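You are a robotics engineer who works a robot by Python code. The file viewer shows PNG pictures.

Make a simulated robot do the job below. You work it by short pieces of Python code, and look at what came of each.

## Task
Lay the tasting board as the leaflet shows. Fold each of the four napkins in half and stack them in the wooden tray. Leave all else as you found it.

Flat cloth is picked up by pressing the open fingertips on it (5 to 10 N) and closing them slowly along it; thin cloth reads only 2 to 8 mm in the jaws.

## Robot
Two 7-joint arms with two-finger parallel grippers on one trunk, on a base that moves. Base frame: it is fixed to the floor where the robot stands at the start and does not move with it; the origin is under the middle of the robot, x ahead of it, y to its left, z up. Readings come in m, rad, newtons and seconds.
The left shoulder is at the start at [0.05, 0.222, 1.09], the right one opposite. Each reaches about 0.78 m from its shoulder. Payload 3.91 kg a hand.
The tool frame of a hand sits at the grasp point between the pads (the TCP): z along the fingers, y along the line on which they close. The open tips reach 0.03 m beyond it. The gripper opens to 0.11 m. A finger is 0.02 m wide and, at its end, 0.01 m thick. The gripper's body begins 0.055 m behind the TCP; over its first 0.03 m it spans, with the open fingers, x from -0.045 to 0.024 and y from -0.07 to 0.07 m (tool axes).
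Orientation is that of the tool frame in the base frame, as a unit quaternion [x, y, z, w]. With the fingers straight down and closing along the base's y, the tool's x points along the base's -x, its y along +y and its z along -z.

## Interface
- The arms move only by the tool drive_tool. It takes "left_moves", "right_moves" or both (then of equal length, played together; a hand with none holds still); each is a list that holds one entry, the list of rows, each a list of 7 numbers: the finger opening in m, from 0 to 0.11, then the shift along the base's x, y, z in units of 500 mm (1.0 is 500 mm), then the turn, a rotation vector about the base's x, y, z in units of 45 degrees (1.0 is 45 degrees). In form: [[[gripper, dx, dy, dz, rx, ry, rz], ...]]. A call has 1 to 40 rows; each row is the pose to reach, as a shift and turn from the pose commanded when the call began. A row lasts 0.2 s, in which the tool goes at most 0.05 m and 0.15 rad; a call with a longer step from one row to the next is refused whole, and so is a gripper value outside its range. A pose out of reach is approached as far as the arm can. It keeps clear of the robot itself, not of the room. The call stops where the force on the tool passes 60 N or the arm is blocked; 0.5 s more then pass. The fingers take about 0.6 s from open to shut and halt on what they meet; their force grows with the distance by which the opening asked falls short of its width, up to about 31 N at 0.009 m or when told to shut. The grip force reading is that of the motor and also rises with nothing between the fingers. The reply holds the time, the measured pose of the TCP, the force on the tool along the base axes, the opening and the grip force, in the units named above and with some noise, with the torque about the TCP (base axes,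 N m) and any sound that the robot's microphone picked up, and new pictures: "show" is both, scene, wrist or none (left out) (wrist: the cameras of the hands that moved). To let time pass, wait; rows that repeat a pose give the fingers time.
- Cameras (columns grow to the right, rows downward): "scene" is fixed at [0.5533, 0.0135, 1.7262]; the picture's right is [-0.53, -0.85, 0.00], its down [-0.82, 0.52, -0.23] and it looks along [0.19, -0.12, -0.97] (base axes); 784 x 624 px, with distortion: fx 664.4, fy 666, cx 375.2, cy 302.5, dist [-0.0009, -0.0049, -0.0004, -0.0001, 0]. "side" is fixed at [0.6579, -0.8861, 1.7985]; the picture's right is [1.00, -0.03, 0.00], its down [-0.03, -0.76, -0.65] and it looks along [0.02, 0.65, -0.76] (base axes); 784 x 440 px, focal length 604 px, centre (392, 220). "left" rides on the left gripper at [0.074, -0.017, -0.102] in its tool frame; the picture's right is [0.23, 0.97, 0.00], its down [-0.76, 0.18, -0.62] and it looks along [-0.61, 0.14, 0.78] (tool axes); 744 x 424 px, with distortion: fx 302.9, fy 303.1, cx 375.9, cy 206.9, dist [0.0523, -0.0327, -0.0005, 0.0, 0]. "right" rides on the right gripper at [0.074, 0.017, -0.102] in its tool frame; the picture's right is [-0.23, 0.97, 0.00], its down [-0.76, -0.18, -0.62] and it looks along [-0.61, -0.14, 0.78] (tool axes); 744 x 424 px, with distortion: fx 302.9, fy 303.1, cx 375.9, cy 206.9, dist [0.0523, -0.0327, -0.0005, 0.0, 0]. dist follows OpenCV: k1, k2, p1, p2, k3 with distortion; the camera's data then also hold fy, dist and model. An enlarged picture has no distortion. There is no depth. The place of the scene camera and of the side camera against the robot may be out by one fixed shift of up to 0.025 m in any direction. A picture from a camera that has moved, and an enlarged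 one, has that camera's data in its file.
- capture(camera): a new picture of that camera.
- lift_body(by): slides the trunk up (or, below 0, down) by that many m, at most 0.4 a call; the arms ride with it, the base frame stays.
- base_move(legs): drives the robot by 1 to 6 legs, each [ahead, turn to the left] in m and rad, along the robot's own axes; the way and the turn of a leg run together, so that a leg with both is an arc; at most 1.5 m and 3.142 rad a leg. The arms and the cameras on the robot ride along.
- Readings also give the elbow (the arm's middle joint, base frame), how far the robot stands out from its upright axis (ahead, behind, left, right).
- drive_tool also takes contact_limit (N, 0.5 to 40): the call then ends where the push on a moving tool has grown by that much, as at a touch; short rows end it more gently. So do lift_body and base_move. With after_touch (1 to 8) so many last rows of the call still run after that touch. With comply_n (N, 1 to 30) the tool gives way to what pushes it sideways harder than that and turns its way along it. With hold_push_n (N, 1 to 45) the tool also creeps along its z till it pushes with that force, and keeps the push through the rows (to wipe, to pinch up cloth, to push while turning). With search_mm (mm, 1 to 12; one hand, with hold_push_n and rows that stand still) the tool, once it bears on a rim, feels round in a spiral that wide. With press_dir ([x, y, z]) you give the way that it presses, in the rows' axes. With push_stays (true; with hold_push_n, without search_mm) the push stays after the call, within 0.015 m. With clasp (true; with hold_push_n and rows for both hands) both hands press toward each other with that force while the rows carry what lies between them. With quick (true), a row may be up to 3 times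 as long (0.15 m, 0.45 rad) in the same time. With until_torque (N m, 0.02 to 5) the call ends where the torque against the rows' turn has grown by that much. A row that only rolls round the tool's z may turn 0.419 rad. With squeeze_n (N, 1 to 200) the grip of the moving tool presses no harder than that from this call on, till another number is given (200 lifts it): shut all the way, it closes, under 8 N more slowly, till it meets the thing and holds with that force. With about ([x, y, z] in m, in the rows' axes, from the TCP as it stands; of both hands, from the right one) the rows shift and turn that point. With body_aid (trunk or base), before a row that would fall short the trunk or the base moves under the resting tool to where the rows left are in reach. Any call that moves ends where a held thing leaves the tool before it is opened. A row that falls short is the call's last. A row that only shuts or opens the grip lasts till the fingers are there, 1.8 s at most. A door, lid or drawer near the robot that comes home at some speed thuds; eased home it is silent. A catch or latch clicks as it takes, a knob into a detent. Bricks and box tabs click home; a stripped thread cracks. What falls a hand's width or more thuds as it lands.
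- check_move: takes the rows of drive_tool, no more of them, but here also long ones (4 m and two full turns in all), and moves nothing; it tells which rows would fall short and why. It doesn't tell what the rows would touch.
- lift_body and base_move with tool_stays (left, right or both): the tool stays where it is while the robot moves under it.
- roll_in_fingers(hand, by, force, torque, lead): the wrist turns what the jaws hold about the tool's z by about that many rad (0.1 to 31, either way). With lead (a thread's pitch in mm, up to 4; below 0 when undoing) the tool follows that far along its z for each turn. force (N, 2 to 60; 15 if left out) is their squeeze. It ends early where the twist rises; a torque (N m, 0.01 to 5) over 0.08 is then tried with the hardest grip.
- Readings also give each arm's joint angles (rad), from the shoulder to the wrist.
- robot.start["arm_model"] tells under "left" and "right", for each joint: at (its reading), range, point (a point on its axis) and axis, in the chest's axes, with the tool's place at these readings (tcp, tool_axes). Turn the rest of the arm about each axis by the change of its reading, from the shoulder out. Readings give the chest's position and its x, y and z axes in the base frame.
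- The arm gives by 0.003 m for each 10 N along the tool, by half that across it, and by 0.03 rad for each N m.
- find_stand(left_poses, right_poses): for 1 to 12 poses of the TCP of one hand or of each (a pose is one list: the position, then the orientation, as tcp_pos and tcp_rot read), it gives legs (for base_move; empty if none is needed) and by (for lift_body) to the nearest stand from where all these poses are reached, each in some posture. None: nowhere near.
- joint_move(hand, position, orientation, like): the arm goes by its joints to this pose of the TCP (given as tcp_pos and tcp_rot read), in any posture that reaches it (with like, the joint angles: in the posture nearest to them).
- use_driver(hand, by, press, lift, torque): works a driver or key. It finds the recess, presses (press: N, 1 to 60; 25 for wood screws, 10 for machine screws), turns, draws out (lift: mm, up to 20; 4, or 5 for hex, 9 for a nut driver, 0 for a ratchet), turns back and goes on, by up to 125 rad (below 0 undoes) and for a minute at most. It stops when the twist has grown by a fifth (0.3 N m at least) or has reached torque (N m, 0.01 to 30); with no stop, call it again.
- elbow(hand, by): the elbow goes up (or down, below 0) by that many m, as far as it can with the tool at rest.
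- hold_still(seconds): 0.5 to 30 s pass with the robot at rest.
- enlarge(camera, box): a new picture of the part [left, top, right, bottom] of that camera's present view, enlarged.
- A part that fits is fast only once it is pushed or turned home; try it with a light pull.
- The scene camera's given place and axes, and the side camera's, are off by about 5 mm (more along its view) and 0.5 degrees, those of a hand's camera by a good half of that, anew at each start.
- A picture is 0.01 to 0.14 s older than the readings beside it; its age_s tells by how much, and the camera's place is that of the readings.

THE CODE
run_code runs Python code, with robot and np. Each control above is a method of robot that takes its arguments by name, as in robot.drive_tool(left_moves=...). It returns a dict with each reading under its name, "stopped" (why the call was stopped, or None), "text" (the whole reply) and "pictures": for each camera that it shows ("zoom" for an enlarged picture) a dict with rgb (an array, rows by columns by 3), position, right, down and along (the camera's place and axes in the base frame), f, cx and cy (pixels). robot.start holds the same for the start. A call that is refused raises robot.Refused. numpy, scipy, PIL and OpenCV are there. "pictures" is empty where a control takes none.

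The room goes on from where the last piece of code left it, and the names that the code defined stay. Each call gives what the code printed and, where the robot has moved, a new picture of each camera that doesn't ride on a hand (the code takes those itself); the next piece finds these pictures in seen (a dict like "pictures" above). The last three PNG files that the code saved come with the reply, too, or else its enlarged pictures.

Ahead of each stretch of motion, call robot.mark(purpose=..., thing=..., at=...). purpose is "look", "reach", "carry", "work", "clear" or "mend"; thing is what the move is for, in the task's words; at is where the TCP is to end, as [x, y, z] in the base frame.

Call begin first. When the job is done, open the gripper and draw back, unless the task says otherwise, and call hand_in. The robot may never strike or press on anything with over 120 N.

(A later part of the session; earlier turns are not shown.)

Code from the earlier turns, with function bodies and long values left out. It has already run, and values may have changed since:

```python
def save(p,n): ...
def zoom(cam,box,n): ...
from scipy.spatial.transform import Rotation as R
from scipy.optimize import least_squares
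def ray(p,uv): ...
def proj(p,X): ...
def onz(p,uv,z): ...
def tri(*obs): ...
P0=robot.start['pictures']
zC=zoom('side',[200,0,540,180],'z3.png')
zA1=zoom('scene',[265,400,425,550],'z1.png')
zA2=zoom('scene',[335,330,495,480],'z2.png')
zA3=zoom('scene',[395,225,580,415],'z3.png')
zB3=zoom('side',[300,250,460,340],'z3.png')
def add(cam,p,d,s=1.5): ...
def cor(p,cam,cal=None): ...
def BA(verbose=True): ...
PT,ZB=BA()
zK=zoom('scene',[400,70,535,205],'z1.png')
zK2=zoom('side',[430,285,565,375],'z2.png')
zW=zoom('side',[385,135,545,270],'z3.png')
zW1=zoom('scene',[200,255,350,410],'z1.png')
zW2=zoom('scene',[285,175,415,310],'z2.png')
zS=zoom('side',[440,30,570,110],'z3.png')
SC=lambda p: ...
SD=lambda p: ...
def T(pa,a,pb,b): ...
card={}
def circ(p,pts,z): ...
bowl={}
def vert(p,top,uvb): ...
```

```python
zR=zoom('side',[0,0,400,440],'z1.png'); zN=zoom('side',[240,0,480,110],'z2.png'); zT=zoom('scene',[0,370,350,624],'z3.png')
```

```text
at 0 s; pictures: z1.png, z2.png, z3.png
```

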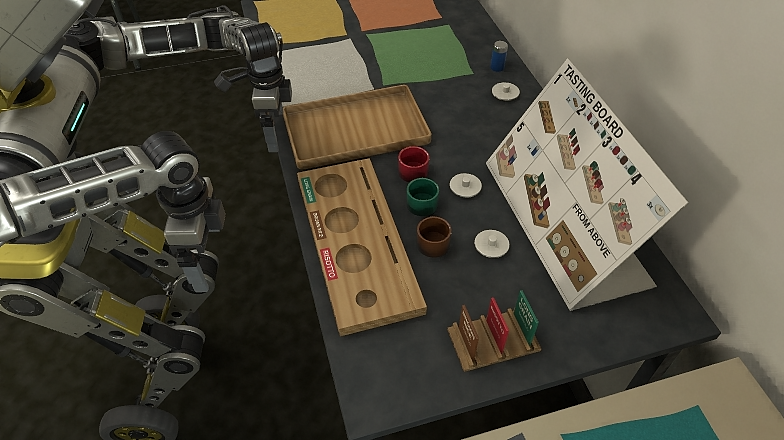

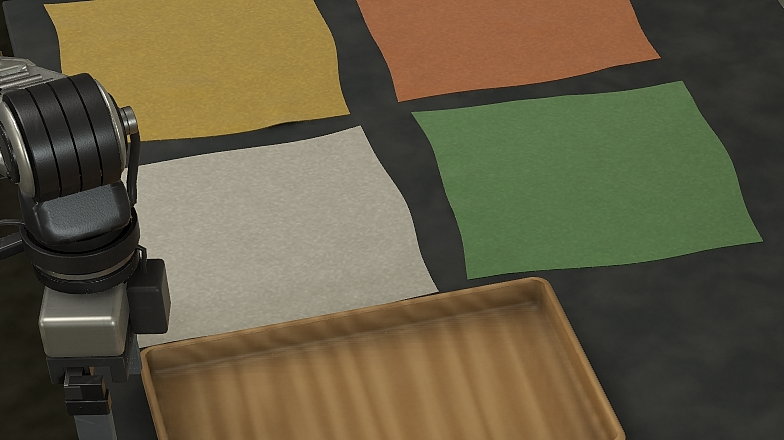

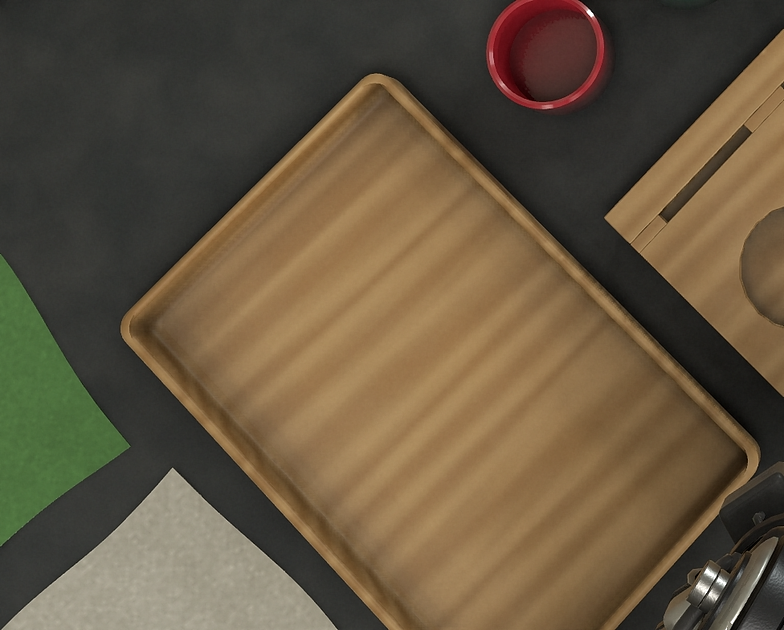

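```python
d=(PT['FL']-PT['FR'])+(PT['NL']-PT['NR']); TH=np.arctan2(-d[0],d[1]); print('board angle',np.degrees(TH))
U=np.array([np.cos(TH),np.sin(TH),0]);V=np.array([-np.sin(TH),np.cos(TH),0]);Z=np.array([0,0,1.])
def uv(X): X=np.array(X); return np.array([X[:2]@U[:2],X[:2]@V[:2],X[2] if len(X)>2 else 0])
def W(u,v,z): return u*U+v*V+z*Z
ZT=0.798
print('green NR',T(zT,(130,447),zN,(468,278)),'white FR',T(zT,(173,467),zN,(438,292)))
for k,pts in dict(white=[(438,292),(361,126)],green=[(468,278),(763,241),(682,81),(411,112)],yellow=[(350,114),(45,4)],orange=[(398,101),(661,58)]).items():
    print(k,[uv(onz(SD(zN),p,ZT)) for p in pts])
print('white NR (left cam)',uv(onz(cor(P0['left'],'left'),(660,111),ZT)))
for a,b in (((376,74),(534,308)),((122,328),(476,196)),((760,456),(228,376))):
    X,e=T(zT,a,zC,b);print('tray',uv(X),e)
print('shaker base',uv(onz(SD(zS),(350,205),ZT)),'dia',np.linalg.norm(onz(SD(zS),(312,203),ZT)-onz(SD(zS),(388,208),ZT)))
sb=onz(SD(zS),(350,203),ZT);print('shaker top',vert(SD(zS),sb,(370,81)),sb)
l3=onz(SD(zS),(401,306),0.8257);print('lid3',l3,uv(l3),onz(SD(zS),(397,335),0.8085))
print('leaflet', [uv(T(P0['scene'],a,P0['side'],b)[0]) for a,b in (((178,283),(486,162)),((375,95),(570,308)),((15,134),(569,59)))])
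print('table far corner',uv(onz(SD(P0['side']),(720,335),ZT)),'near',uv(onz(SC(P0['scene']),(661,235),ZT)),uv(onz(SC(P0['scene']),(380,558),ZT)),uv(onz(SD(P0['side']),(242,0),ZT)))
print('wheel',onz(SD(P0['side']),(139,445),0.1),'knee',[onz(SD(P0['side']),(188,345),z) for z in (0.3,0.4,0.5)])
print('other table', T(P0['scene'],(680,211),P0['side'],(400,460)),uv(onz(SC(P0['scene']),(680,211),0.8)))
for k in card: print(k,uv(card[k][0]),uv(bowl[k]))
def Rdown(yaw): return R.from_rotvec([0,0,yaw])*R.from_quat([0,1,0,0])
def pose(p,r): return list(map(float,p))+list(map(float,r.as_quat()))
slot={k:np.mean([PT['s'+k.lower()+c] for c in('FL','FR','NL','NR')],0) for k in 'GBR'}
print({k:uv(v) for k,v in slot.items()})
for yaw in (TH+np.pi/2,TH-np.pi/2):
    print(robot.find_stand(right_poses=[pose(card['G'][0],Rdown(yaw)),pose(card['B'][0],Rdown(yaw)),pose(slot['G']+[0,0,.07],Rdown(yaw)),pose(slot['R']+[0,0,.07],Rdown(yaw))]))
```

```text
board angle 14.420687228732854
green NR (array([0.6756, 0.4566, 0.7989]), [0.0003, 0.0003]) white FR (array([0.6514, 0.4404, 0.798 ]), [0.0003, 0.0003])
white [array([0.7402, 0.2642, 0.798 ]), array([0.7366, 0.513 , 0.798 ])]
green [array([0.7687, 0.2752, 0.798 ]), array([1.0198, 0.2548, 0.798 ]), array([1.0367, 0.502 , 0.798 ]), array([0.7851, 0.522 , 0.798 ])]
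yellow [array([0.7316, 0.5341, 0.798 ]), array([0.4944, 0.7972, 0.798 ])]
orange [array([0.7783, 0.5424, 0.798 ]), array([1.031 , 0.5438, 0.798 ])]
white NR (left cam) [0.4894 0.2651 0.798 ]
tray [0.8155 0.0199 0.8311] [0.0016, 0.0016]
tray [0.816  0.2234 0.8256] [0.0011, 0.0011]
tray [0.494  0.0192 0.8217] [0.0004, 0.0004]
shaker base [1.0939 0.2643 0.798 ] dia 0.0380359632469214
shaker top [0.9941 0.53   0.8688] [0.9939 0.5301 0.798 ]
lid3 [0.9968 0.4095 0.8257] [1.0674 0.1484 0.8257] [0.9975 0.4098 0.8085]
leaflet [array([ 0.9168, -0.0866,  0.8096]), array([ 0.9207, -0.5   ,  0.8026]), array([ 1.0692, -0.0839,  1.0618])]
table far corner [ 1.1693 -0.6296  0.798 ] near [ 0.456  -0.6226  0.798 ] [ 0.4521 -0.0131  0.798 ] [0.4598 0.8147 0.798 ]
wheel [-0.0305 -0.2293  0.1   ] knee [array([ 0.1198, -0.0307,  0.3   ]), array([ 0.1554, -0.0864,  0.4   ]), array([ 0.191 , -0.1421,  0.5   ])]
other table (array([ 0.6454, -0.5327,  0.8031]), [0.0345, 0.0345]) [ 0.4585 -0.6705  0.8   ]
G [ 0.8111 -0.5212  0.8917] [ 0.7342 -0.1626  0.8465]
R [ 0.756  -0.521   0.8914] [ 0.7462 -0.0607  0.8468]
B [ 0.7013 -0.5207  0.8907] [ 0.7215 -0.2758  0.8469]
{'G': array([ 0.628 , -0.074 ,  0.8252]), 'B': array([ 0.628 , -0.1787,  0.8252]), 'R': array([ 0.6279, -0.2837,  0.8252])}
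{'stopped': None, 'text': 'legs: [[0.0, -0.244], [0.3092, 0.0], [0.0, 0.768]]\nby: 0.0', 'legs': [[0.0, -0.244], [0.3092, 0.0], [0.0, 0.768]], 'by': 0.0, 'pictures': {}}
{'stopped': None, 'text': 'legs: [[0.0, -0.244], [0.3092, 0.0], [0.0, 0.768]]\nby: 0.0', 'legs': [[0.0, -0.244], [0.3092, 0.0], [0.0, 0.768]], 'by': 0.0, 'pictures': {}}
at 0 s; pictures: scene, side
```

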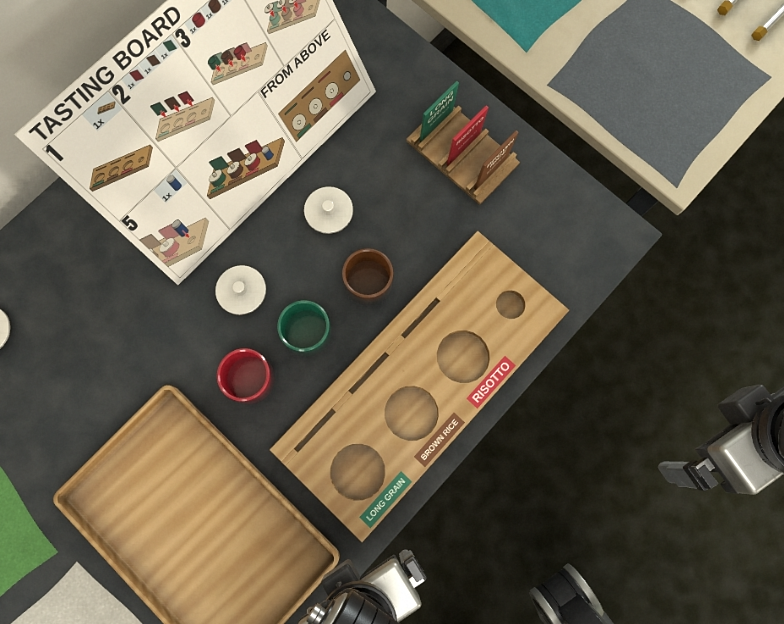

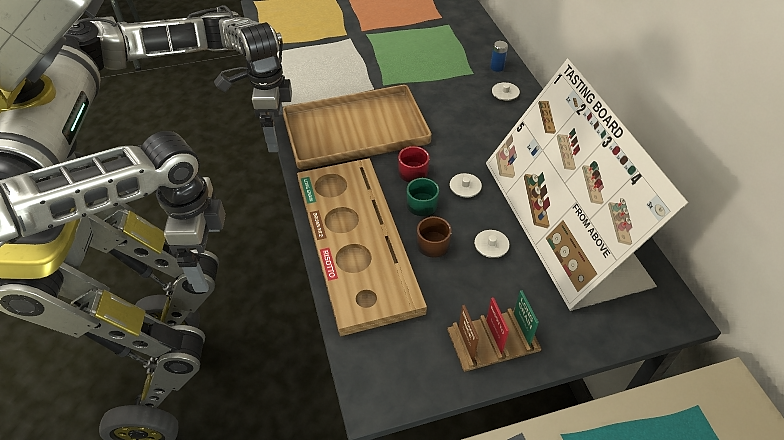

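```python
def ony(p,uv_,y):
    o,d=ray(p,uv_); return o+d*(y-o[1])/d[1]
S0=SD(P0['side'])
for n,px,ys in (('chest front',(100,85),(0,)),('torso front',(85,125),(0,)),('pelvis front',(78,225),(0,)),('pelvis R',(50,270),(-.1,-.13)),('hip R',(18,303),(-.17,-.2,-.23)),('knee R',(186,350),(-.12,-.15,-.2)),('knee R front',(205,345),(-.12,-.15)),('knee L front',(219,268),(.12,.15,.2)),('wheel R',(139,440),(-.2,-.25)),('wheel L',(160,310),(.2,))):
    print(n,[ony(S0,px,y) for y in ys])
zz=zoom('side',[0,150,260,440],'z1.png');zz=zoom('side',[520,280,784,440],'z2.png')
AM=robot.start['arm_model']
def FK(h,q):
    m=AM[h]; Rm=np.eye(3); t=np.zeros(3); pts=[]
    for i in range(7):
        a=np.array(m['axis'][i]);a=a/np.linalg.norm(a);p=np.array(m['point'][i]); pts.append(Rm@p+t)
        Ri=R.from_rotvec(a*(q[i]-m['at'][i])).as_matrix(); t=t+Rm@(p-Ri@p); Rm=Rm@Ri
    return Rm@np.array(m['tcp'])+t, Rm@np.array(m['tool_axes']).T, pts
for h in('left','right'):
    p,Rm,pts=FK(h,AM[h]['at']); print(np.linalg.norm(pts[3]-pts[1]),np.linalg.norm(pts[5]-pts[3]),np.linalg.norm(p-pts[5]))
    for e in (0.035,0.2,0.3,0.4,0.6):
        q=np.array(AM[h]['at']);q[3]=e;p,Rm,pts=FK(h,q);print(e,np.linalg.norm(pts[5]-pts[1]))
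```

```text
chest front [array([ 0.1803, -0.    ,  1.1556])]
torso front [array([0.1211, 0.    , 1.0673])]
pelvis front [array([-0.0011,  0.    ,  0.786 ])]
pelvis R [array([-0.0399, -0.1   ,  0.7592]), array([-0.0127, -0.13  ,  0.7999])]
hip R [array([-0.0884, -0.17  ,  0.7432]), array([-0.0565, -0.2   ,  0.7887]), array([-0.0245, -0.23  ,  0.8343])]
knee R [array([ 0.1656, -0.12  ,  0.4354]), array([ 0.1852, -0.15  ,  0.4902]), array([ 0.2178, -0.2   ,  0.5816])]
knee R front [array([ 0.218 , -0.12  ,  0.4579]), array([ 0.2355, -0.15  ,  0.5118])]
knee L front [array([0.2145, 0.12  , 0.4502]), array([0.2011, 0.15  , 0.4091]), array([0.1789, 0.2   , 0.3407])]
wheel R [array([-0.0498, -0.2   ,  0.0604]), array([ 0.0029, -0.25  ,  0.1909])]
wheel L [array([-0.0583,  0.2   ,  0.1193])]
0.29829493793894657 0.2886821955022512 0.19
0.035 0.586226274389987
0.2 0.5866784354707134
0.3 0.5850097897900942
0.4 0.5818793220262942
0.6 0.5712678817431047
0.2983598330874986 0.2886783330975846 0.19000005263157166
0.035 0.5862876933876003
0.2 0.5867391512373958
0.3 0.5850698853649161
0.4 0.5819386528660351
0.6 0.5713252579035398
at 0 s; pictures: z1.png, z2.png
```

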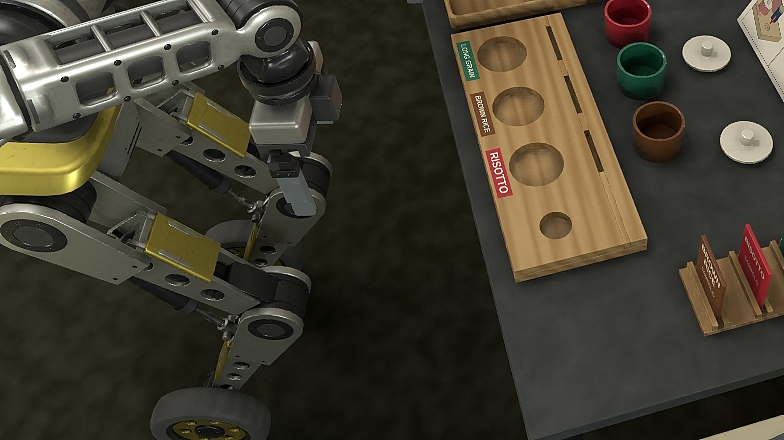

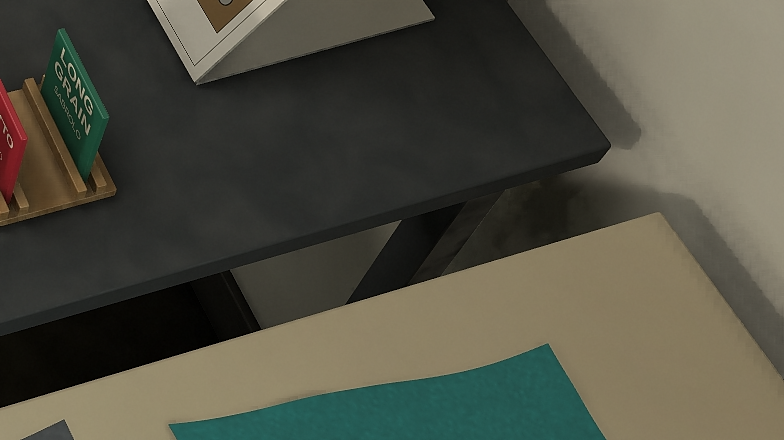

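```python
L0=cor(P0['left'],'left');R0=cor(P0['right'],'right')
print('foot?',[uv(onz(L0,p,0.02)) for p in((640,12),(744,35),(175,22),(130,22))],[uv(onz(R0,p,0.02)) for p in((343,95),(318,105),(90,233))])
def Rt(yaw_deg,tilt_deg=0,tdir_deg=0):
    # yaw in table axes (0: closing along v, camera toward robot); tilt: fingers lean toward table direction tdir
    a=TH+np.radians(tdir_deg); ax=np.array([np.sin(a),-np.cos(a),0])
    return R.from_rotvec(ax*np.radians(tilt_deg))*Rdown(TH+np.radians(yaw_deg))
def IK(h,p,r,stand,zc,q0=None,n=1,seed=0):
    c=W(stand[0],stand[1],zc);Rb=R.from_rotvec([0,0,TH+np.radians(stand[2])])
    pl=Rb.inv().apply(p-c);rl=(Rb.inv()*r).as_matrix();lo,hi=np.array(AM[h]['range']).T;mid=(lo+hi)/2
    q0=np.clip(np.array(AM[h]['at'] if q0 is None else q0),lo+.02,hi-.02);rng=np.random.default_rng(seed);out=[]
    for i in range(n):
        qs=q0 if i==0 else rng.uniform(lo+.1,hi-.1)
        def f(q):
            P,M,_=FK(h,q);return np.r_[(P-pl)*100,R.from_matrix(M@rl.T).as_rotvec()*20,0.3*((q-mid)/(hi-mid))**4,0.02*(q-qs)]
        s=least_squares(f,qs,bounds=(lo,hi),max_nfev=60);P,M,pts=FK(h,s.x)
        out.append((round(np.linalg.norm(s.fun[:6])/100,4),round(np.min(np.minimum(s.x-lo,hi-s.x)),2),s.x.round(2),uv(Rb.apply(pts[3])+c).round(2)))
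    return out
st=(0.28,-0.08,0)
for zc in (1.09,1.17):
  for yaw in (90,-90):
    q=None;print('zc',zc,'yaw',yaw)
    for n,p in (('cB',W(.701,-.521,.9)),('cG',W(.811,-.521,.9)),('cGup',W(.811,-.521,1.0)),('sRup',W(.628,-.284,.95)),('sG',W(.628,-.074,.9)),('bowlR',W(.746,-.06,.85)),('hG',W(.549,-.074,.86)),('hR',W(.549,-.284,.86)),('lid1',W(.845,-.14,.84))):
        o=IK('right',p,Rt(yaw),st,zc,q)[0];q=o[2];print(n,*o)
```

```text
foot? [array([0.51  , 0.7744, 0.02  ]), array([0.5618, 1.1432, 0.02  ]), array([ 0.5085, -0.5785,  0.02  ]), array([ 0.5053, -0.711 ,  0.02  ])] [array([ 0.5058, -0.6054,  0.02  ]), array([ 0.4938, -0.7077,  0.02  ]), array([ 0.5061, -2.0884,  0.02  ])]
zc 1.09 yaw 90
cB 0.065 0.0 [-0.65  2.57 -0.45  1.63 -2.86 -0.69 -2.5 ] [ 0.49 -0.47  1.27]
cG 0.0744 0.0 [-1.03  2.57 -0.21  1.   -2.86 -1.05 -2.31] [ 0.55 -0.47  1.2 ]
cGup 0.0839 0.0 [-1.15  2.57 -0.21  0.39 -2.86 -1.66 -2.17] [ 0.56 -0.47  1.17]
sRup 0.115 0.0 [-0.33  2.57 -0.14  2.44 -2.86 -0.09 -2.24] [ 0.43 -0.47  1.32]
sG 0.0821 0.0 [-1.15  2.57  1.18  2.25 -1.51  1.   -3.  ] [ 0.57 -0.45  1.19]
bowlR 0.1374 0.0 [-1.15  2.57  0.98  2.09 -1.74  0.74 -3.  ] [ 0.57 -0.45  1.18]
hG 0.0861 0.0 [-1.15  2.57  1.09  2.38 -1.52  0.9  -3.  ] [ 0.57 -0.45  1.19]
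hR 0.0233 0.0 [-0.8   2.57  0.46  2.51 -1.71  0.76 -3.  ] [ 0.52 -0.46  1.26]
lid1 0.1446 0.0 [-1.15  2.57  0.83  1.91 -1.9   0.65 -3.  ] [ 0.57 -0.45  1.18]
zc 1.09 yaw -90
cB 0.0 0.47 [-0.64  2.09  0.27  1.63 -1.14  1.14 -1.37] [ 0.44 -0.56  1.2 ]
cG 0.0001 0.07 [-1.08  2.4   0.51  1.04 -0.86  1.2  -1.61] [ 0.54 -0.5   1.18]
cGup 0.0001 0.17 [-0.95  2.4   0.63  0.96 -0.93  1.46 -1.6 ] [ 0.52 -0.5   1.21]
sRup 0.0 0.26 [-0.74  2.3   0.79  2.2  -1.18  1.21 -0.5 ] [ 0.48 -0.51  1.24]
sG 0.0778 0.0 [-1.15  2.57  1.18  2.17 -1.38  1.01 -0.07] [ 0.57 -0.45  1.19]
bowlR 0.1273 0.0 [-1.15  2.57  1.    1.95 -1.38  0.79 -0.33] [ 0.57 -0.45  1.19]
hG 0.086 0.0 [-1.15  2.57  1.09  2.38 -1.52  0.9   0.15] [ 0.57 -0.45  1.19]
hR 0.0001 0.02 [-0.86  2.3   0.59  2.5  -1.6   0.97 -0.14] [ 0.5  -0.52  1.21]
lid1 0.1203 0.0 [-1.15  2.57  0.89  1.7  -1.28  0.77 -0.63] [ 0.57 -0.45  1.18]
zc 1.17 yaw 90
cB 0.0435 0.0 [-0.87  2.57 -0.36  1.62 -2.86 -0.52 -2.48] [ 0.53 -0.47  1.31]
cG 0.0625 0.0 [-1.15  2.57 -0.15  1.08 -2.86 -0.82 -2.35] [ 0.56 -0.47  1.25]
cGup 0.0775 0.0 [-1.02  2.57 -0.22  0.95 -2.86 -1.13 -2.3 ] [ 0.55 -0.47  1.28]
sRup 0.0489 0.0 [-0.79  2.57  0.47  2.39 -1.76  0.75 -3.  ] [ 0.52 -0.46  1.34]
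sG 0.1053 0.0 [-1.15  2.57  0.94  2.26 -1.68  0.77 -3.  ] [ 0.57 -0.45  1.26]
bowlR 0.1652 0.0 [-1.15  2.57  0.79  2.09 -1.85  0.56 -3.  ] [ 0.57 -0.45  1.26]
hG 0.1185 0.0 [-1.15  2.57  0.83  2.39 -1.73  0.68 -2.97] [ 0.57 -0.45  1.26]
hR 0.0002 0.0 [-1.07  2.52  0.42  2.4  -1.95  0.72 -3.  ] [ 0.56 -0.47  1.27]
lid1 0.1673 0.0 [-1.15  2.57  0.67  1.91 -1.99  0.47 -3.  ] [ 0.57 -0.45  1.26]
zc 1.17 yaw -90
cB 0.0 0.28 [-0.87  2.16  0.23  1.59 -1.11  0.89 -1.38] [ 0.47 -0.55  1.26]
cG 0.0085 0.0 [-1.15  2.57  0.14  1.07 -0.45  0.89 -1.77] [ 0.57 -0.46  1.25]
cGup 0.0001 0.1 [-1.05  2.39  0.53  1.04 -0.87  1.25 -1.6 ] [ 0.53 -0.5   1.27]
sRup 0.0001 0.2 [-0.92  2.36  0.68  2.21 -1.4   1.   -0.4 ] [ 0.51 -0.5   1.29]
sG 0.1033 0.0 [-1.15  2.57  0.94  2.21 -1.53  0.77 -0.05] [ 0.57 -0.45  1.26]
bowlR 0.16 0.0 [-1.15  2.57  0.82  1.99 -1.47  0.6  -0.3 ] [ 0.57 -0.45  1.26]
hG 0.1185 0.0 [-1.15  2.57  0.83  2.38 -1.73  0.68  0.17] [ 0.57 -0.45  1.26]
hR 0.0001 0.02 [-1.13  2.42  0.5   2.4  -1.95  0.82  0.08] [ 0.55 -0.49  1.25]
lid1 0.1546 0.0 [-1.15  2.57  0.73  1.76 -1.33  0.58 -0.6 ] [ 0.57 -0.45  1.26]
at 0 s; pictures: none, as the robot has not moved
```

```python
o=IK('right',W(.701,-.521,.9),Rt(-90),st,1.15,None,n=14)
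for x in o:
    if x[0]<.002: print(*x)
print()
o=IK('right',W(.628,-.074,.9),Rt(-90),st,1.15,None,n=14)
for x in o:
    if x[0]<.002: print(*x)
```

```text
0.0 0.35 [-0.81  2.14  0.24  1.61 -1.13  0.95 -1.37] [ 0.46 -0.55  1.25]
0.0 0.58 [ 1.38  1.32 -1.53  1.61  1.52 -1.43  1.87] [ 0.42 -0.59  1.13]
0.0 0.46 [ 0.94  1.28 -0.99  1.61 -1.74  1.55 -1.29] [ 0.42 -0.58  1.1 ]
0.0 0.23 [ 1.79 -0.17  2.03  1.61 -1.79 -1.15  0.23] [ 0.62 -0.27  1.2 ]
0.0 0.23 [ 1.79 -0.17  2.04  1.61 -1.79 -1.14  0.23] [ 0.62 -0.27  1.21]
0.0 0.57 [ 1.32  1.32 -1.46  1.61 -1.64  1.44 -1.28] [ 0.42 -0.59  1.13]
0.0 0.58 [ 1.37  1.32 -1.52  1.61 -1.63  1.43 -1.27] [ 0.42 -0.59  1.13]
0.0 0.35 [-0.8   2.15  0.23  1.61 -1.12  0.95 -1.38] [ 0.46 -0.55  1.25]
0.0001 0.2 [ 2.   -0.03  2.31  1.61  1.05  0.9  -2.8 ] [ 0.61 -0.31  1.26]
0.0 0.58 [ 1.38  1.32 -1.53  1.61 -1.63  1.43 -1.27] [ 0.42 -0.59  1.13]
0.0 0.21 [ 1.75 -0.19  1.98  1.61 -1.74 -1.19  0.22] [ 0.62 -0.26  1.19]

0.0 0.64 [ 1.6   0.25 -1.8   1.87 -1.61  1.35  0.05] [ 0.62 -0.36  1.15]
0.0 0.64 [ 1.6   0.24 -1.8   1.87 -1.61  1.35  0.06] [ 0.62 -0.36  1.15]
at 0 s; pictures: none, as the robot has not moved
```

```python
qR=[1.38,1.32,-1.53,1.61,-1.63,1.43,-1.27]
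st=(0.28,-0.08,0)
for zc in (1.15,):
  for yaw in (-90,):
    q=qR;print('zc',zc,'yaw',yaw)
    for n,p in (('cB',W(.701,-.521,.9)),('cG',W(.811,-.521,.9)),('cGup',W(.811,-.521,1.0)),('sRup',W(.628,-.284,.95)),('sG',W(.628,-.074,.9)),('bowlR',W(.746,-.06,.85)),('hG',W(.549,-.074,.86)),('hR',W(.549,-.284,.86)),('lid1',W(.845,-.14,.84)),('lid2',W(.838,-.31,.84))):
        o=IK('right',p,Rt(yaw),st,zc,q)[0];q=o[2];print(n,*o)
print('left')
for st2 in ((0.28,-0.08,-35),(0.28,-0.08,-45)):
  q=[1.5,.6,-1.5,.8,1.5,-1.4,1]
  for n,p,r in (('lid3',W(1.067,.148,.85),Rt(180,25,0)),('shaker',W(1.094,.264,.86),Rt(190,45,10)),('hR',W(.549,-.284,.9),Rt(180-70,25,-70)),('hS',W(.549,-.384,.9),Rt(180-70,45,-70))):
    o=IK('left',p,r,st2,1.1,q,n=4)
    print(st2,n,*sorted(o,key=lambda x:(x[0]>.001,-x[1],x[0]))[0])
# joint-space path of the posture change
qa=np.array(AM['right']['at']);qb=IK('right',W(.70,-.521,1.02),Rt(-90),st,1.15,qR)[0][2];print(qb)
for t in np.linspace(0,1,6):
    P,M,pts=FK('right',qa+(qb-qa)*t);print(P+[.28,-.08,1.15],M[:,2],pts[3]+[.28,-.08,1.15])
```

```text
zc 1.15 yaw -90
cB 0.0 0.58 [ 1.38  1.32 -1.54  1.61 -1.62  1.42 -1.27] [ 0.42 -0.59  1.13]
cG 0.0 0.58 [ 1.48  0.92 -1.64  1.01 -1.54  1.42 -1.48] [ 0.53 -0.53  1.13]
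cGup 0.0 0.43 [ 1.77  0.92 -1.79  1.03 -1.44  1.58 -1.48] [ 0.52 -0.53  1.18]
sRup 0.0 0.3 [ 1.7   1.01 -1.76  2.21 -1.56  1.47 -0.37] [ 0.5  -0.54  1.17]
sG 0.0 0.64 [ 1.6   0.25 -1.8   1.87 -1.61  1.35  0.06] [ 0.62 -0.36  1.15]
bowlR 0.0 0.51 [ 1.42  0.11 -1.74  1.28 -1.66  1.36 -0.38] [ 0.62 -0.31  1.1 ]
hG 0.0 0.44 [ 1.48  0.21 -1.86  2.08 -1.8   1.35  0.34] [ 0.62 -0.34  1.12]
hR 0.0001 0.08 [ 1.26  1.1  -1.7   2.43 -1.97  1.42 -0.2 ] [ 0.47 -0.56  1.1 ]
lid1 0.0 0.51 [ 1.38  0.1  -1.66  0.82 -1.64  1.36 -0.84] [ 0.62 -0.31  1.09]
lid2 0.0 0.67 [ 1.38  0.55 -1.65  1.09 -1.63  1.34 -1.02] [ 0.59 -0.44  1.1 ]
left
(0.28, -0.08, -35) lid3 0.0 0.82 [ 1.32  1.16 -1.47  0.86 -1.71  1.    0.36] [0.71 0.21 1.07]
(0.28, -0.08, -35) shaker 0.0 0.81 [ 1.18  1.32 -1.45  0.85 -1.86  0.58  0.54] [0.68 0.26 1.07]
(0.28, -0.08, -35) hR 0.0 0.28 [ 1.68  0.36 -1.78  2.23 -2.02  1.26  1.36] [ 0.73 -0.02  1.13]
(0.28, -0.08, -35) hS 0.0001 0.48 [ 1.55  0.19 -1.79  2.03  0.66 -1.21 -1.67] [ 0.71 -0.07  1.09]
(0.28, -0.08, -45) lid3 0.0 0.98 [ 1.08  1.47 -1.3   1.02 -1.66  0.95  0.39] [0.71 0.22 1.08]
(0.28, -0.08, -45) shaker 0.0 0.92 [ 0.66  1.6  -1.16  0.95 -1.67  0.45  0.57] [0.69 0.24 1.1 ]
(0.28, -0.08, -45) hR 0.0002 0.14 [ 1.86  0.49 -1.96  2.37 -2.03  1.18  1.57] [ 0.75 -0.06  1.17]
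(0.28, -0.08, -45) hS 0.0001 0.34 [ 1.61  0.35 -1.85  2.17  0.63 -1.28 -1.52] [ 0.73 -0.1   1.1 ]
[ 1.9   1.32 -1.77  1.61 -1.48  1.68 -1.28]
[ 0.6563 -0.354   1.108 ] [ 0.0002  0.0007 -1.    ] [ 0.4197 -0.5143  1.3397]
[ 0.6383 -0.4821  1.1266] [ 0.1202  0.0193 -0.9926] [ 0.3355 -0.556   1.3068]
[ 0.6138 -0.551   1.0898] [ 0.1592  0.1213 -0.9798] [ 0.2972 -0.5848  1.2399]
[ 0.6234 -0.558   1.0348] [ 0.1296  0.2223 -0.9663] [ 0.313  -0.5989  1.1768]
[ 0.6604 -0.5337  1.0056] [ 0.0552  0.2073 -0.9767] [ 0.3651 -0.5985  1.1509]
[ 0.7001 -0.5225  1.0215] [ 0.0057  0.0071 -1.    ] [ 0.4192 -0.5857  1.1763]
at 0 s; pictures: none, as the robot has not moved
```

```python
from scipy.spatial.transform import Slerp
ST={k:v for k,v in robot.start.items() if k not in('pictures','arm_model','text')}
GR={'left':0.11,'right':0.11}
def upd(r,quiet=False):
    ST.update({k:v for k,v in r.items() if k not in('pictures','text')})
    if not quiet:
        extra=[l for l in r['text'].split('\n') if not l.startswith(('left_','right_','time_s','trunk','robot x','stands','chest'))]
        if r.get('stopped') or extra: print('STOP:',r.get('stopped'),extra)
    return r
def P(h): return np.array(ST[h+'_tcp_pos'])
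def Q(h): return R.from_quat(ST[h+'_tcp_rot'])
def show(h):
    F=np.array(ST[h+'_contact_force'])
    print(h,'uvz',uv(P(h)),'F',uv(F).round(1),'tq',uv(ST[h+'_ft_torque']).round(2),'w',ST[h+'_grip_width'],'gf',ST[h+'_gripper_force'],'q',ST[h+'_joint angles'],'t',ST['time_s'])
def dense(h,wps,blend=0.04,start=None):
    p0,r0,g0=start or (P(h),Q(h),GR[h])
    K=[np.r_[p0,0,0,0,g0]];rp=r0;gp=g0;rvp=np.zeros(3)
    for w in wps:
        p=w[0];r=w[1] if len(w)>1 and w[1] is not None else rp;g=w[2] if len(w)>2 and w[2] is not None else gp
        rv=(r*r0.inv()).as_rotvec();n=np.linalg.norm(rv)
        if n>1e-6:
            alt=rv*(1-2*np.pi/n)
            if np.linalg.norm(alt-rvp)<np.linalg.norm(rv-rvp): rv=alt
        K.append(np.r_[p,rv,g]);rp=r;gp=g;rvp=rv
    K=np.array(K);out=[K[0]]
    for i in range(1,len(K)-1):
        b=blend[i-1] if np.ndim(blend) else blend
        la=max(np.linalg.norm(K[i,:3]-K[i-1,:3]),1e-9);lb=max(np.linalg.norm(K[i+1,:3]-K[i,:3]),1e-9)
        A=K[i]+(K[i-1]-K[i])*min(.5,b/la);B=K[i]+(K[i+1]-K[i])*min(.5,b/lb)
        out+=list(np.linspace(out[-1],A,20)[1:])
        out+=[(1-t)**2*A+2*t*(1-t)*K[i]+t*t*B for t in np.linspace(0,1,20)[1:]]
    out+=list(np.linspace(out[-1],K[-1],20)[1:])
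    D=np.array(out);D[:,:3]-=p0;return D
def cost(D,v,w):
    d=np.diff(D,axis=0);return np.maximum(np.maximum(np.linalg.norm(d[:,:3],axis=1)/v,np.linalg.norm(d[:,3:6],axis=1)/w),np.abs(d[:,6])/.04)+1e-9
def prof(L,n=None,ramp=2.5):
    if n is None: n=max(2,int(np.ceil(L+min(ramp,np.sqrt(L*ramp)))))
    t=np.linspace(0,n,n*20+1);ra=min(ramp,n/2);vel=np.minimum(1,np.minimum(t,n-t)/ra);s=np.r_[0,np.cumsum((vel[1:]+vel[:-1])/2)];return (s/s[-1])[20::20]
def torows(D,s,c):
    c=np.r_[0,np.cumsum(c)];c/=c[-1];X=np.c_[[np.interp(s,c,D[:,j]) for j in range(7)]].T
    return [[float(np.clip(x[6],0,.11))]+list(map(float,x[:3]/.5))+list(map(float,x[3:6]/(np.pi/4))) for x in X]
def plan(left=None,right=None,v=0.04,w=0.14,blend=0.04,sync=False,hold=0):
    Ds={h:dense(h,wp,blend) for h,wp in(('left',left),('right',right)) if wp is not None}
    C={h:cost(D,v,w) for h,D in Ds.items()}
    if sync: m=np.maximum(*C.values());C={h:m for h in C}
    s=prof(max(c.sum() for c in C.values()))
    rows={h:torows(Ds[h],s,C[h]) for h in Ds}
    return {h+'_moves':[r+[r[-1]]*hold] for h,r in rows.items()}
def go(left=None,right=None,v=0.04,w=0.14,blend=0.04,sync=False,hold=0,check=True,**kw):
    mv=plan(left,right,v,w,blend,sync,hold)
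    if check:
        c=robot.check_move(**mv)
        if not okcheck(c): raise RuntimeError(c['text'])
    r=upd(robot.drive_tool(**mv,**kw))
    for h in('left','right'):
        if h+'_moves' in mv: GR[h]=mv[h+'_moves'][0][-1][0];show(h)
    return r
def grip(hs,g,n=1,**kw):
    hs=[hs] if isinstance(hs,str) else hs
    r=upd(robot.drive_tool(**{h+'_moves':[[[g,0,0,0,0,0,0]]*n] for h in hs},**kw))
    for h in hs: GR[h]=g;show(h)
    return r
def mark(pu,th,at): robot.mark(purpose=pu,thing=th,at=[round(float(x),4) for x in at])
def cap(c): return robot.capture(camera=c)['pictures'][c]
def base():
    x,y,hd=ST['robot x, y, heading'];print('base uv',uv([x,y]),'head',np.degrees(hd-TH),'chest',ST['chest position'],ST['stands out'])
print(robot.check_move(**plan(right=[(P('right')+[0,0,.02],)])))
print(robot.check_move(right_moves=[[[.11,1.5,0,0,0,0,0]]]))
mark('reach','name cards (stand at the tasting board)',W(.641,-.344,1.048))
r=upd(robot.base_move(legs=[[0.276,0.0],[0.0,float(TH)]]));print(r['text']);base()
```

```text
{'stopped': None, 'text': 'every row is in reach', 'every row is in reach': '', 'pictures': {}}
{'stopped': None, 'text': 'right hand would fall short: row 1 (row 1: joint 1, 2 at its end (1 is at the shoulder); short by 0.568 m and 0.0 rad; no clear posture reaches the last pose from here; it does with the base 0.6 m ahead and 0.0 to the left; with body_aid the robot looks for a place from which the rows are in reach)', 'right hand would fall short': 'row 1 (row 1: joint 1, 2 at its end (1 is at the shoulder); short by 0.568 m and 0.0 rad; no clear posture reaches the last pose from here; it does with the base 0.6 m ahead and 0.0 to the left; with body_aid the robot looks for a place from which the rows are in reach)', 'pictures': {}}
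time_s: 3.0
left_tcp_pos: [0.6639, 0.23, 0.9661]
left_tcp_rot: [-0.125, 0.992, 0.0, 0.0]
left_contact_force: [0.6, -0.6, 1.2]
left_ft_torque: [0.07, 0.0, -0.09]
left_grip_width: 0.1099
left_gripper_force: 0.1
left_joint angles: [1.33, 0.52, -1.035, 1.756, 1.424, -2.011, 1.145]
left_elbow: [0.484, 0.422, 1.036]
right_tcp_pos: [0.7037, -0.1717, 1.0482]
right_tcp_rot: [-0.125, 0.992, 0.0, 0.0]
right_contact_force: [-0.3, 0.2, -0.3]
right_ft_torque: [-0.06, -0.04, 0.11]
right_grip_width: 0.1099
right_gripper_force: 0.1
right_joint angles: [-0.36, 2.314, 0.539, 1.95, -0.902, 1.382, -2.492]
right_elbow: [0.514, -0.386, 1.28]
trunk travel left (down, up): [-0.332, 0.15]
robot x, y, heading: [0.2733, -0.0019, 0.252]
stands out: [0.48, 0.29, 0.43, 0.51]
chest position: [0.2711, 0.0002, 1.0901]
chest axes: [[0.9686, 0.2486, 0.0], [-0.2486, 0.9686, -0.0001], [0.0, 0.0001, 1.0]]
base uv [ 0.2642 -0.0699  0.    ] head 0.017849208563892122 chest [0.2711, 0.0002, 1.0901] [0.48, 0.29, 0.43, 0.51]
at 3 s; pictures: scene, side
```

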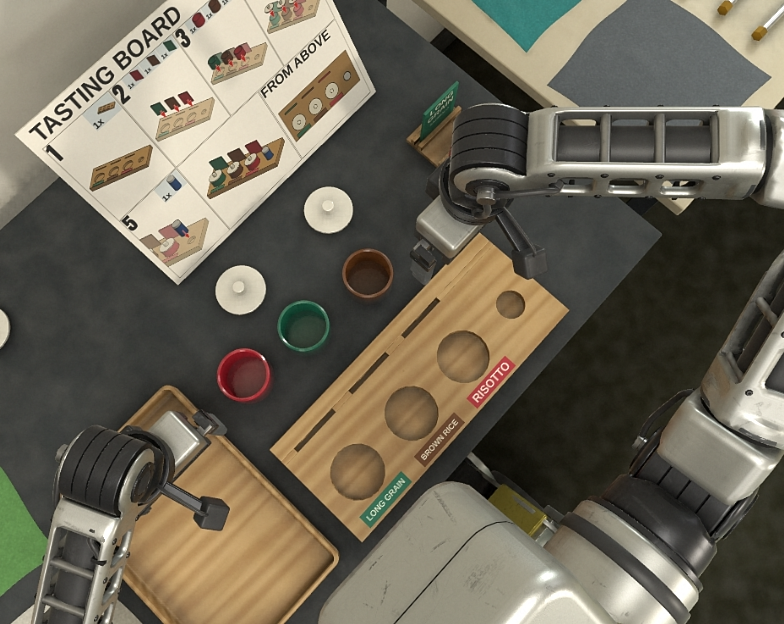

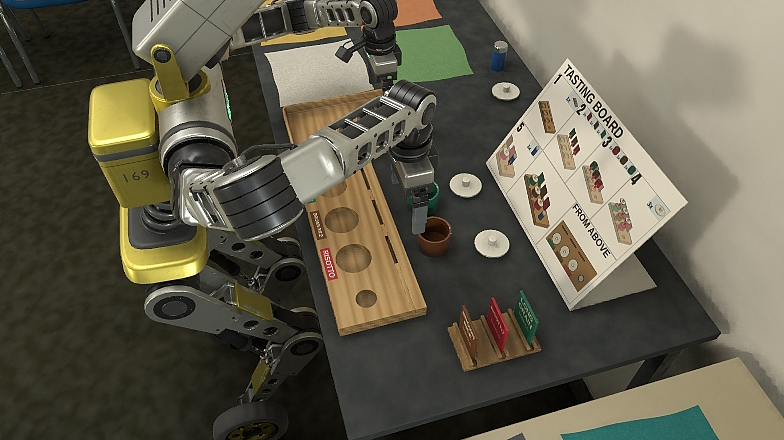

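```python
okcheck=lambda c:'every row is in reach' in c['text'] and 'fall short' not in c['text']
pr=cap('right');pl=cap('left');save(pr,'r.png');save(pl,'l.png')
zr2=zoom('right',[330,0,744,236],'z1.png')
```

```text
at 3 s; pictures: r.png, l.png, z1.png
```

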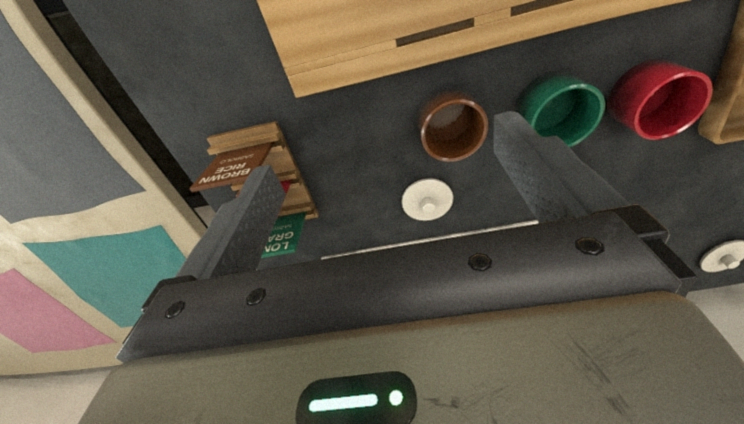

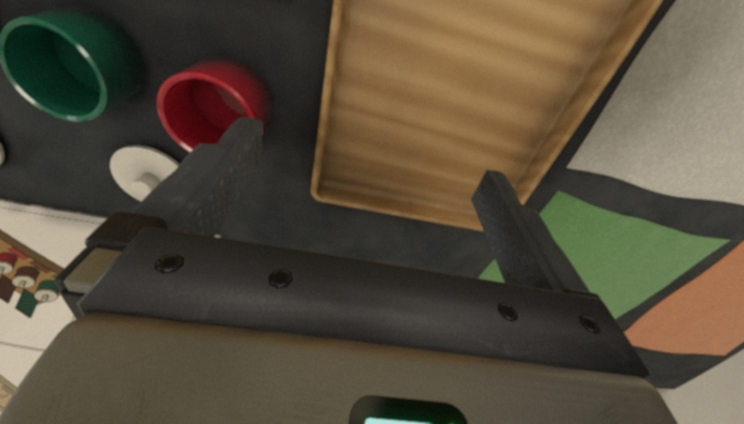

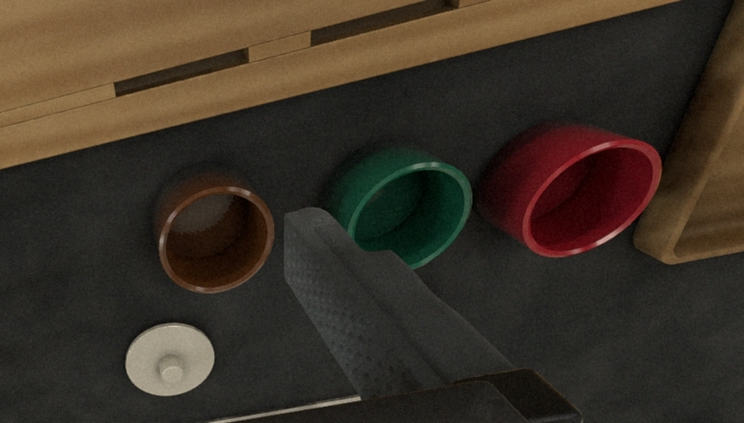

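```python
add('right',zr2,dict(srNR=(114,83),srFR=(116,97),srNL=(247,47),srFL=(249,62),sbNR=(310,31),sbFR=(311,46),k2=(172,375)))
add('right',pr,dict(FR=(297,96)),1.0)
add('scene',zW2,dict(k2=(288,141)));add('side',zW,dict(k2=(482,336)))
CK=dict(G=((191,204),(507,28),(346,55),(587,183)),R=((330,321),(367,63),(484,170),(442,222)),B=((470,441),(226,98),(623,287),(295,262)))
for k,(aL,bL,aR,bR) in CK.items():
    add('scene',zK,{'c'+k+'L':aL,'c'+k+'R':aR},2);add('side',zK2,{'c'+k+'L':bL,'c'+k+'R':bR},2)
PT,ZB=BA()
def summary():
    global slot,cardc
    slot={k:np.mean([PT['s'+k.lower()+c] for c in('FL','FR','NL','NR')],0) for k in 'GBR'}
    cardc={k:(PT['c'+k+'L']+PT['c'+k+'R'])/2 for k in 'GBR'}
    for k in 'GBR': print(k,'slot',uv(slot[k]),'card',uv(cardc[k]))
summary()
st=(0.2642,-0.0699,0)
tgt=W(.808,-.521,0.985)
qb=IK('right',tgt,Rt(-90),st,1.09,[1.6,.8,-1.65,.8,-1.5,1.6,-1.5])[0];print(qb)
qa=np.array(ST['right_joint angles'])
for t in np.linspace(0,1,6):
    Pp,M,pts=FK('right',qa+(qb[2]-qa)*t);print(Pp+[.264,-.07,1.09],M[:,2])
```

```text
rms 0.3778824991740013 zb 0.8250965544541351 +- 0.0020319364311659253
{'scene': array([-0.0014, -0.0001, -0.0003,  0.0016, -0.0024,  0.0017]), 'side': array([-0.001 ,  0.0002, -0.0001,  0.0019,  0.0006, -0.0035]), 'left': array([-0.0003, -0.0017,  0.0008,  0.0012,  0.0015, -0.0029]), 'right': array([ 0.0003,  0.0014, -0.0014,  0.0013, -0.0031,  0.0007]), 's': array([-0.0041,  0.0204,  0.0006])}
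pt sd [0.0018 0.0015 0.0021]
  out bNL right [ 2.0862 -0.043 ]
G slot [ 0.6273 -0.0738  0.8251] card [ 0.8105 -0.5204  0.8914]
B slot [ 0.6274 -0.1784  0.8251] card [ 0.7008 -0.5199  0.8905]
R slot [ 0.6273 -0.2833  0.8251] card [ 0.7554 -0.5203  0.8912]
(np.float64(0.0), np.float64(0.35), array([ 1.86,  0.83, -1.85,  0.84, -1.38,  1.66, -1.58]), array([ 0.52, -0.5 ,  1.15]))
[ 0.64   -0.3437  1.0479] [-0.0007  0.0025 -1.    ]
[ 0.6429 -0.5031  1.0648] [ 0.1801  0.1401 -0.9736]
[ 0.6367 -0.5823  0.9941] [ 0.2339  0.3201 -0.918 ]
[ 0.6784 -0.568   0.9134] [ 0.1494  0.4471 -0.8819]
[ 0.7462 -0.524   0.8982] [ 0.0101  0.3642 -0.9312]
[ 0.807  -0.5204  0.9835] [-0.0067  0.0045 -1.    ]
at 3 s; pictures: none, as the robot has not moved
```

```python
tgt=W(.71,-.515,1.035)
qb=IK('right',tgt,Rt(-90),st,1.09,[1.7,1.2,-1.65,1.4,-1.5,1.7,-1.3])[0];print(qb)
for t in np.linspace(0,1,6):
    Pp,M,pts=FK('right',qa+(qb[2]-qa)*t);print(Pp+[.264,-.07,1.09],M[:,2])
mark('reach','green LONG GRAIN card',cardc['G'])
r=upd(robot.joint_move(hand='right',position=list(map(float,tgt)),orientation=list(map(float,Rt(-90).as_quat())),like=list(map(float,qb[2]))));show('right')
go(right=[(W(.8105,-.5204,.985),Rt(-90),.045),(W(.8105,-.5204,.945),Rt(-90),.036)],left=[(W(.66,.28,.97),Rt(0,15,0))])
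pr=cap('right');save(pr,'r.png');zr3=zoom('right',[230,0,560,220],'z1.png')
```

```text
(np.float64(0.0), np.float64(0.22), array([ 2.16,  1.16, -1.94,  1.4 , -1.37,  1.78, -1.35]), array([ 0.43, -0.56,  1.16]))
[ 0.64   -0.3437  1.0479] [-0.0007  0.0025 -1.    ]
[ 0.6217 -0.4819  1.0737] [ 0.1404  0.0703 -0.9876]
[ 0.6026 -0.5474  1.0326] [ 0.1876  0.2276 -0.9555]
[ 0.6279 -0.5415  0.9827] [ 0.1366  0.3499 -0.9268]
[ 0.6755 -0.512   0.9775] [ 0.0376  0.2919 -0.9557]
[ 0.7097 -0.5149  1.0339] [ 0.0012  0.0066 -1.    ]
right uvz [ 0.7104 -0.515   1.0354] F [-2.4  0.3  2.5] tq [ 0.09 -0.52 -0.19] w 0.1099 gf 0.1 q [2.098, 1.159, -1.854, 1.382, -1.407, 1.81, -1.354] t 8.2
STOP: None ["left joints allow a turn about the tool's z of: [3.665, -2.269]", "right joints allow a turn about the tool's z of: [4.538, -1.396]"]
left uvz [0.6603 0.2801 0.9697] F [ 0.3  0.1 -0.6] tq [-0.1  -0.13 -0.08] w 0.1099 gf 0.1 q [1.435, 1.391, -1.19, 2.08, 1.51, -1.599, 0.672] t 10.4
right uvz [ 0.8103 -0.5197  0.9445] F [-0.6  2.2  3.3] tq [-0.15 -0.03 -0.02] w 0.037 gf 0.1 q [1.805, 0.834, -1.895, 0.852, -1.356, 1.56, -1.583] t 10.4
at 10 s; pictures: scene, side, r.png, z1.png
```

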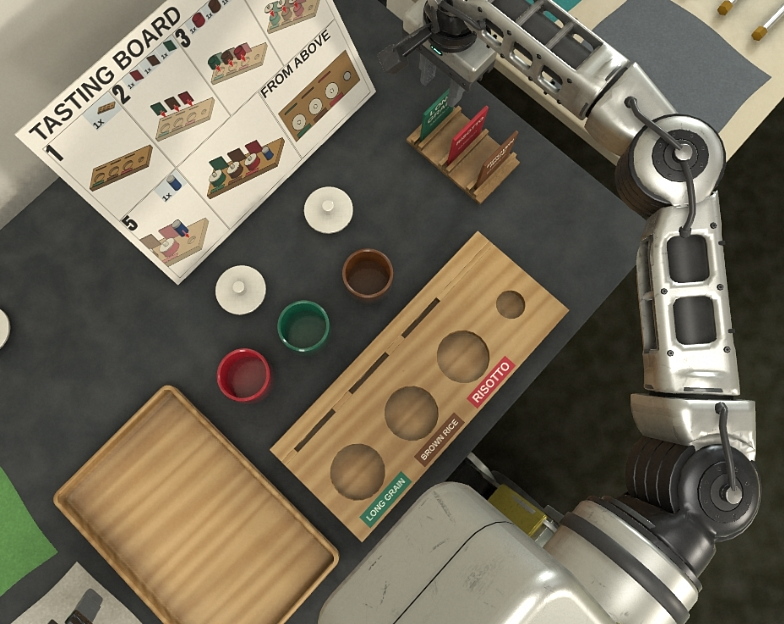

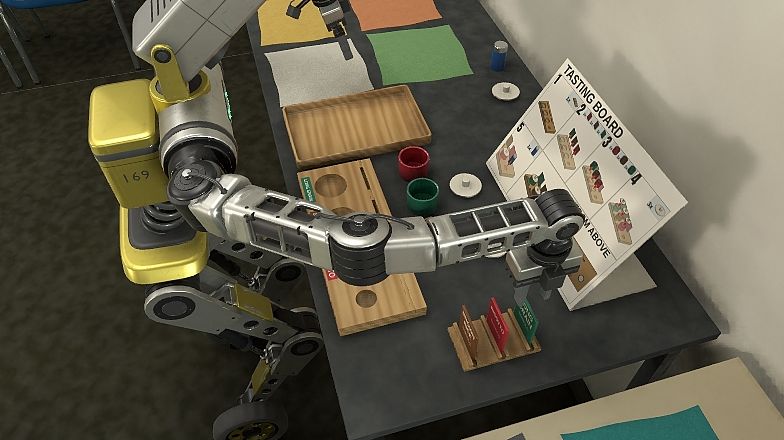

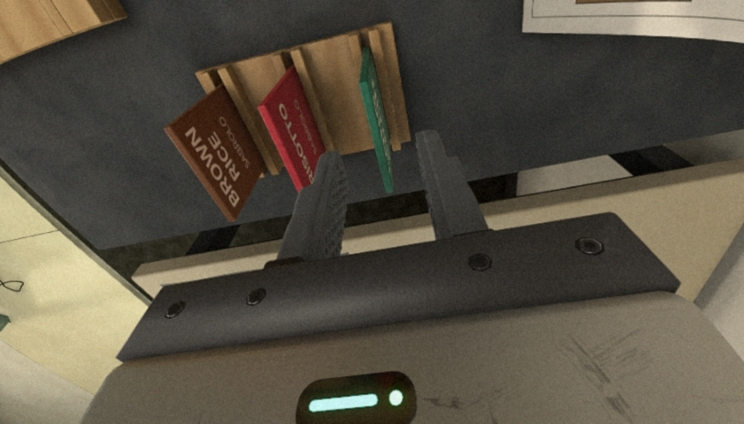

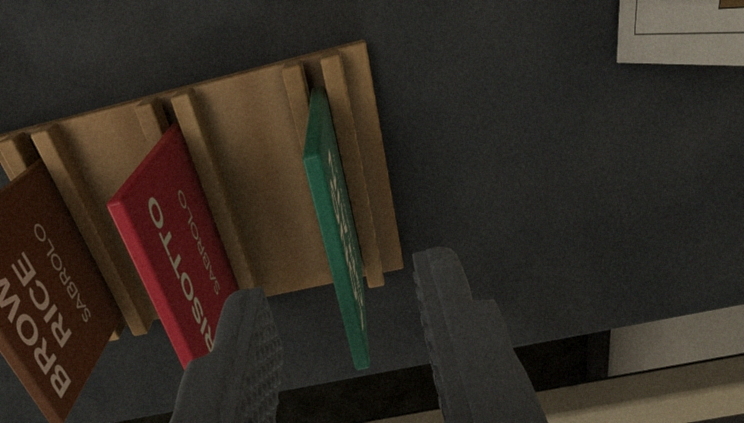

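```python
_upd=upd
def upd(r,quiet=False):
    ST.update({k:v for k,v in r.items() if k not in('pictures','text')})
    extra=[l for l in r['text'].split('\n') if not l.startswith(('left_','right_','time_s','trunk','robot x','stands','chest','left joints allow','right joints allow'))]
    if r.get('stopped') or extra: print('NOTE:',r.get('stopped'),extra)
    return r
print(proj(cor(zr3,'right'),[PT['cGL'],PT['cGR'],PT['cRL']]),proj(cor(pr,'right'),[PT['cBL'],PT['cBR']]))
add('right',zr3,dict(cGL=(310,157),cGR=(362,365),cRL=(114,205)),2.5);add('right',pr,dict(cBL=(168,128),cBR=(233,219)),1.2)
PT,ZB=BA();summary()
def tool2w(h,x): return P(h)+Q(h).apply(x)
print('tips',proj(cor(zr3,'right'),[tool2w('right',[x,y,.03]) for x in(.01,-.01) for y in(.0185,-.0185)]))
```

```text
[[310.6329 142.1272]
 [362.3924 359.2164]
 [109.1793 191.2581]] [[163.6402 121.6179]
 [230.9749 215.5479]]
rms 0.37102240976865253 zb 0.8252617019781876 +- 0.0019345251225342222
{'scene': array([-0.0016, -0.0001, -0.0007,  0.0013, -0.0025,  0.003 ]), 'side': array([-0.0012,  0.0004, -0.0003,  0.0021,  0.0008, -0.0022]), 'left': array([-0.0009, -0.0026, -0.0004,  0.0017,  0.0006, -0.0022]), 'right': array([-0.0009,  0.0006, -0.0032,  0.0013, -0.0051,  0.0011]), 's': array([-0.0055,  0.0184,  0.0013])}
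pt sd [0.0008 0.0007 0.002 ]
G slot [ 0.6258 -0.0748  0.8253] card [ 0.8086 -0.522   0.8914]
B slot [ 0.6257 -0.1795  0.8252] card [ 0.6988 -0.5215  0.8906]
R slot [ 0.6255 -0.2845  0.8253] card [ 0.7535 -0.5219  0.8912]
tips [[409.2535 255.3793]
 [264.4979 286.6091]
 [420.9853 323.9846]
 [286.6133 350.6272]]
at 10 s; pictures: none, as the robot has not moved
```

```python
c=uv(cardc['G']);s=uv(slot['G'])
go(right=[(W(c[0],c[1],.887),Rt(-90),.024)],v=.03)
grip('right',0.0)
pg=P('right').copy();pA=cap('right')
assert ST['right_grip_width']>0.001
mark('carry','green LONG GRAIN card',W(s[0],s[1],.894))
go(right=[(W(c[0],c[1],.945),),(W(c[0]-.01,c[1]+.11,.965),),(W(s[0],s[1],.965),),(W(s[0],s[1],.918),)],blend=[.02,.05,.03])
pr=cap('right');save(pr,'r.png');zr4=zoom('right',[280,0,480,130],'z1.png');zs=zoom('side',[310,130,420,220],'z2.png')
```

```text
right uvz [ 0.8084 -0.5225  0.8867] F [-2.3  1.7  4.4] tq [-0.06 -0.54  0.06] w 0.0252 gf 0.0 q [1.691, 0.852, -1.894, 0.873, -1.361, 1.445, -1.581] t 11.8
right uvz [ 0.8084 -0.5225  0.8867] F [-2.4  1.8  4. ] tq [-0.08 -0.59  0.05] w 0.0041 gf 30.8 q [1.691, 0.852, -1.894, 0.873, -1.361, 1.445, -1.581] t 12.4
right uvz [ 0.6254 -0.0744  0.9181] F [-1.1  2.2  4.6] tq [-0.28 -0.26 -0.08] w 0.0041 gf 30.9 q [1.874, 0.284, -1.826, 1.869, -1.332, 1.33, -0.056] t 16.2
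at 16 s; pictures: scene, side, r.png, z1.png, z2.png
```

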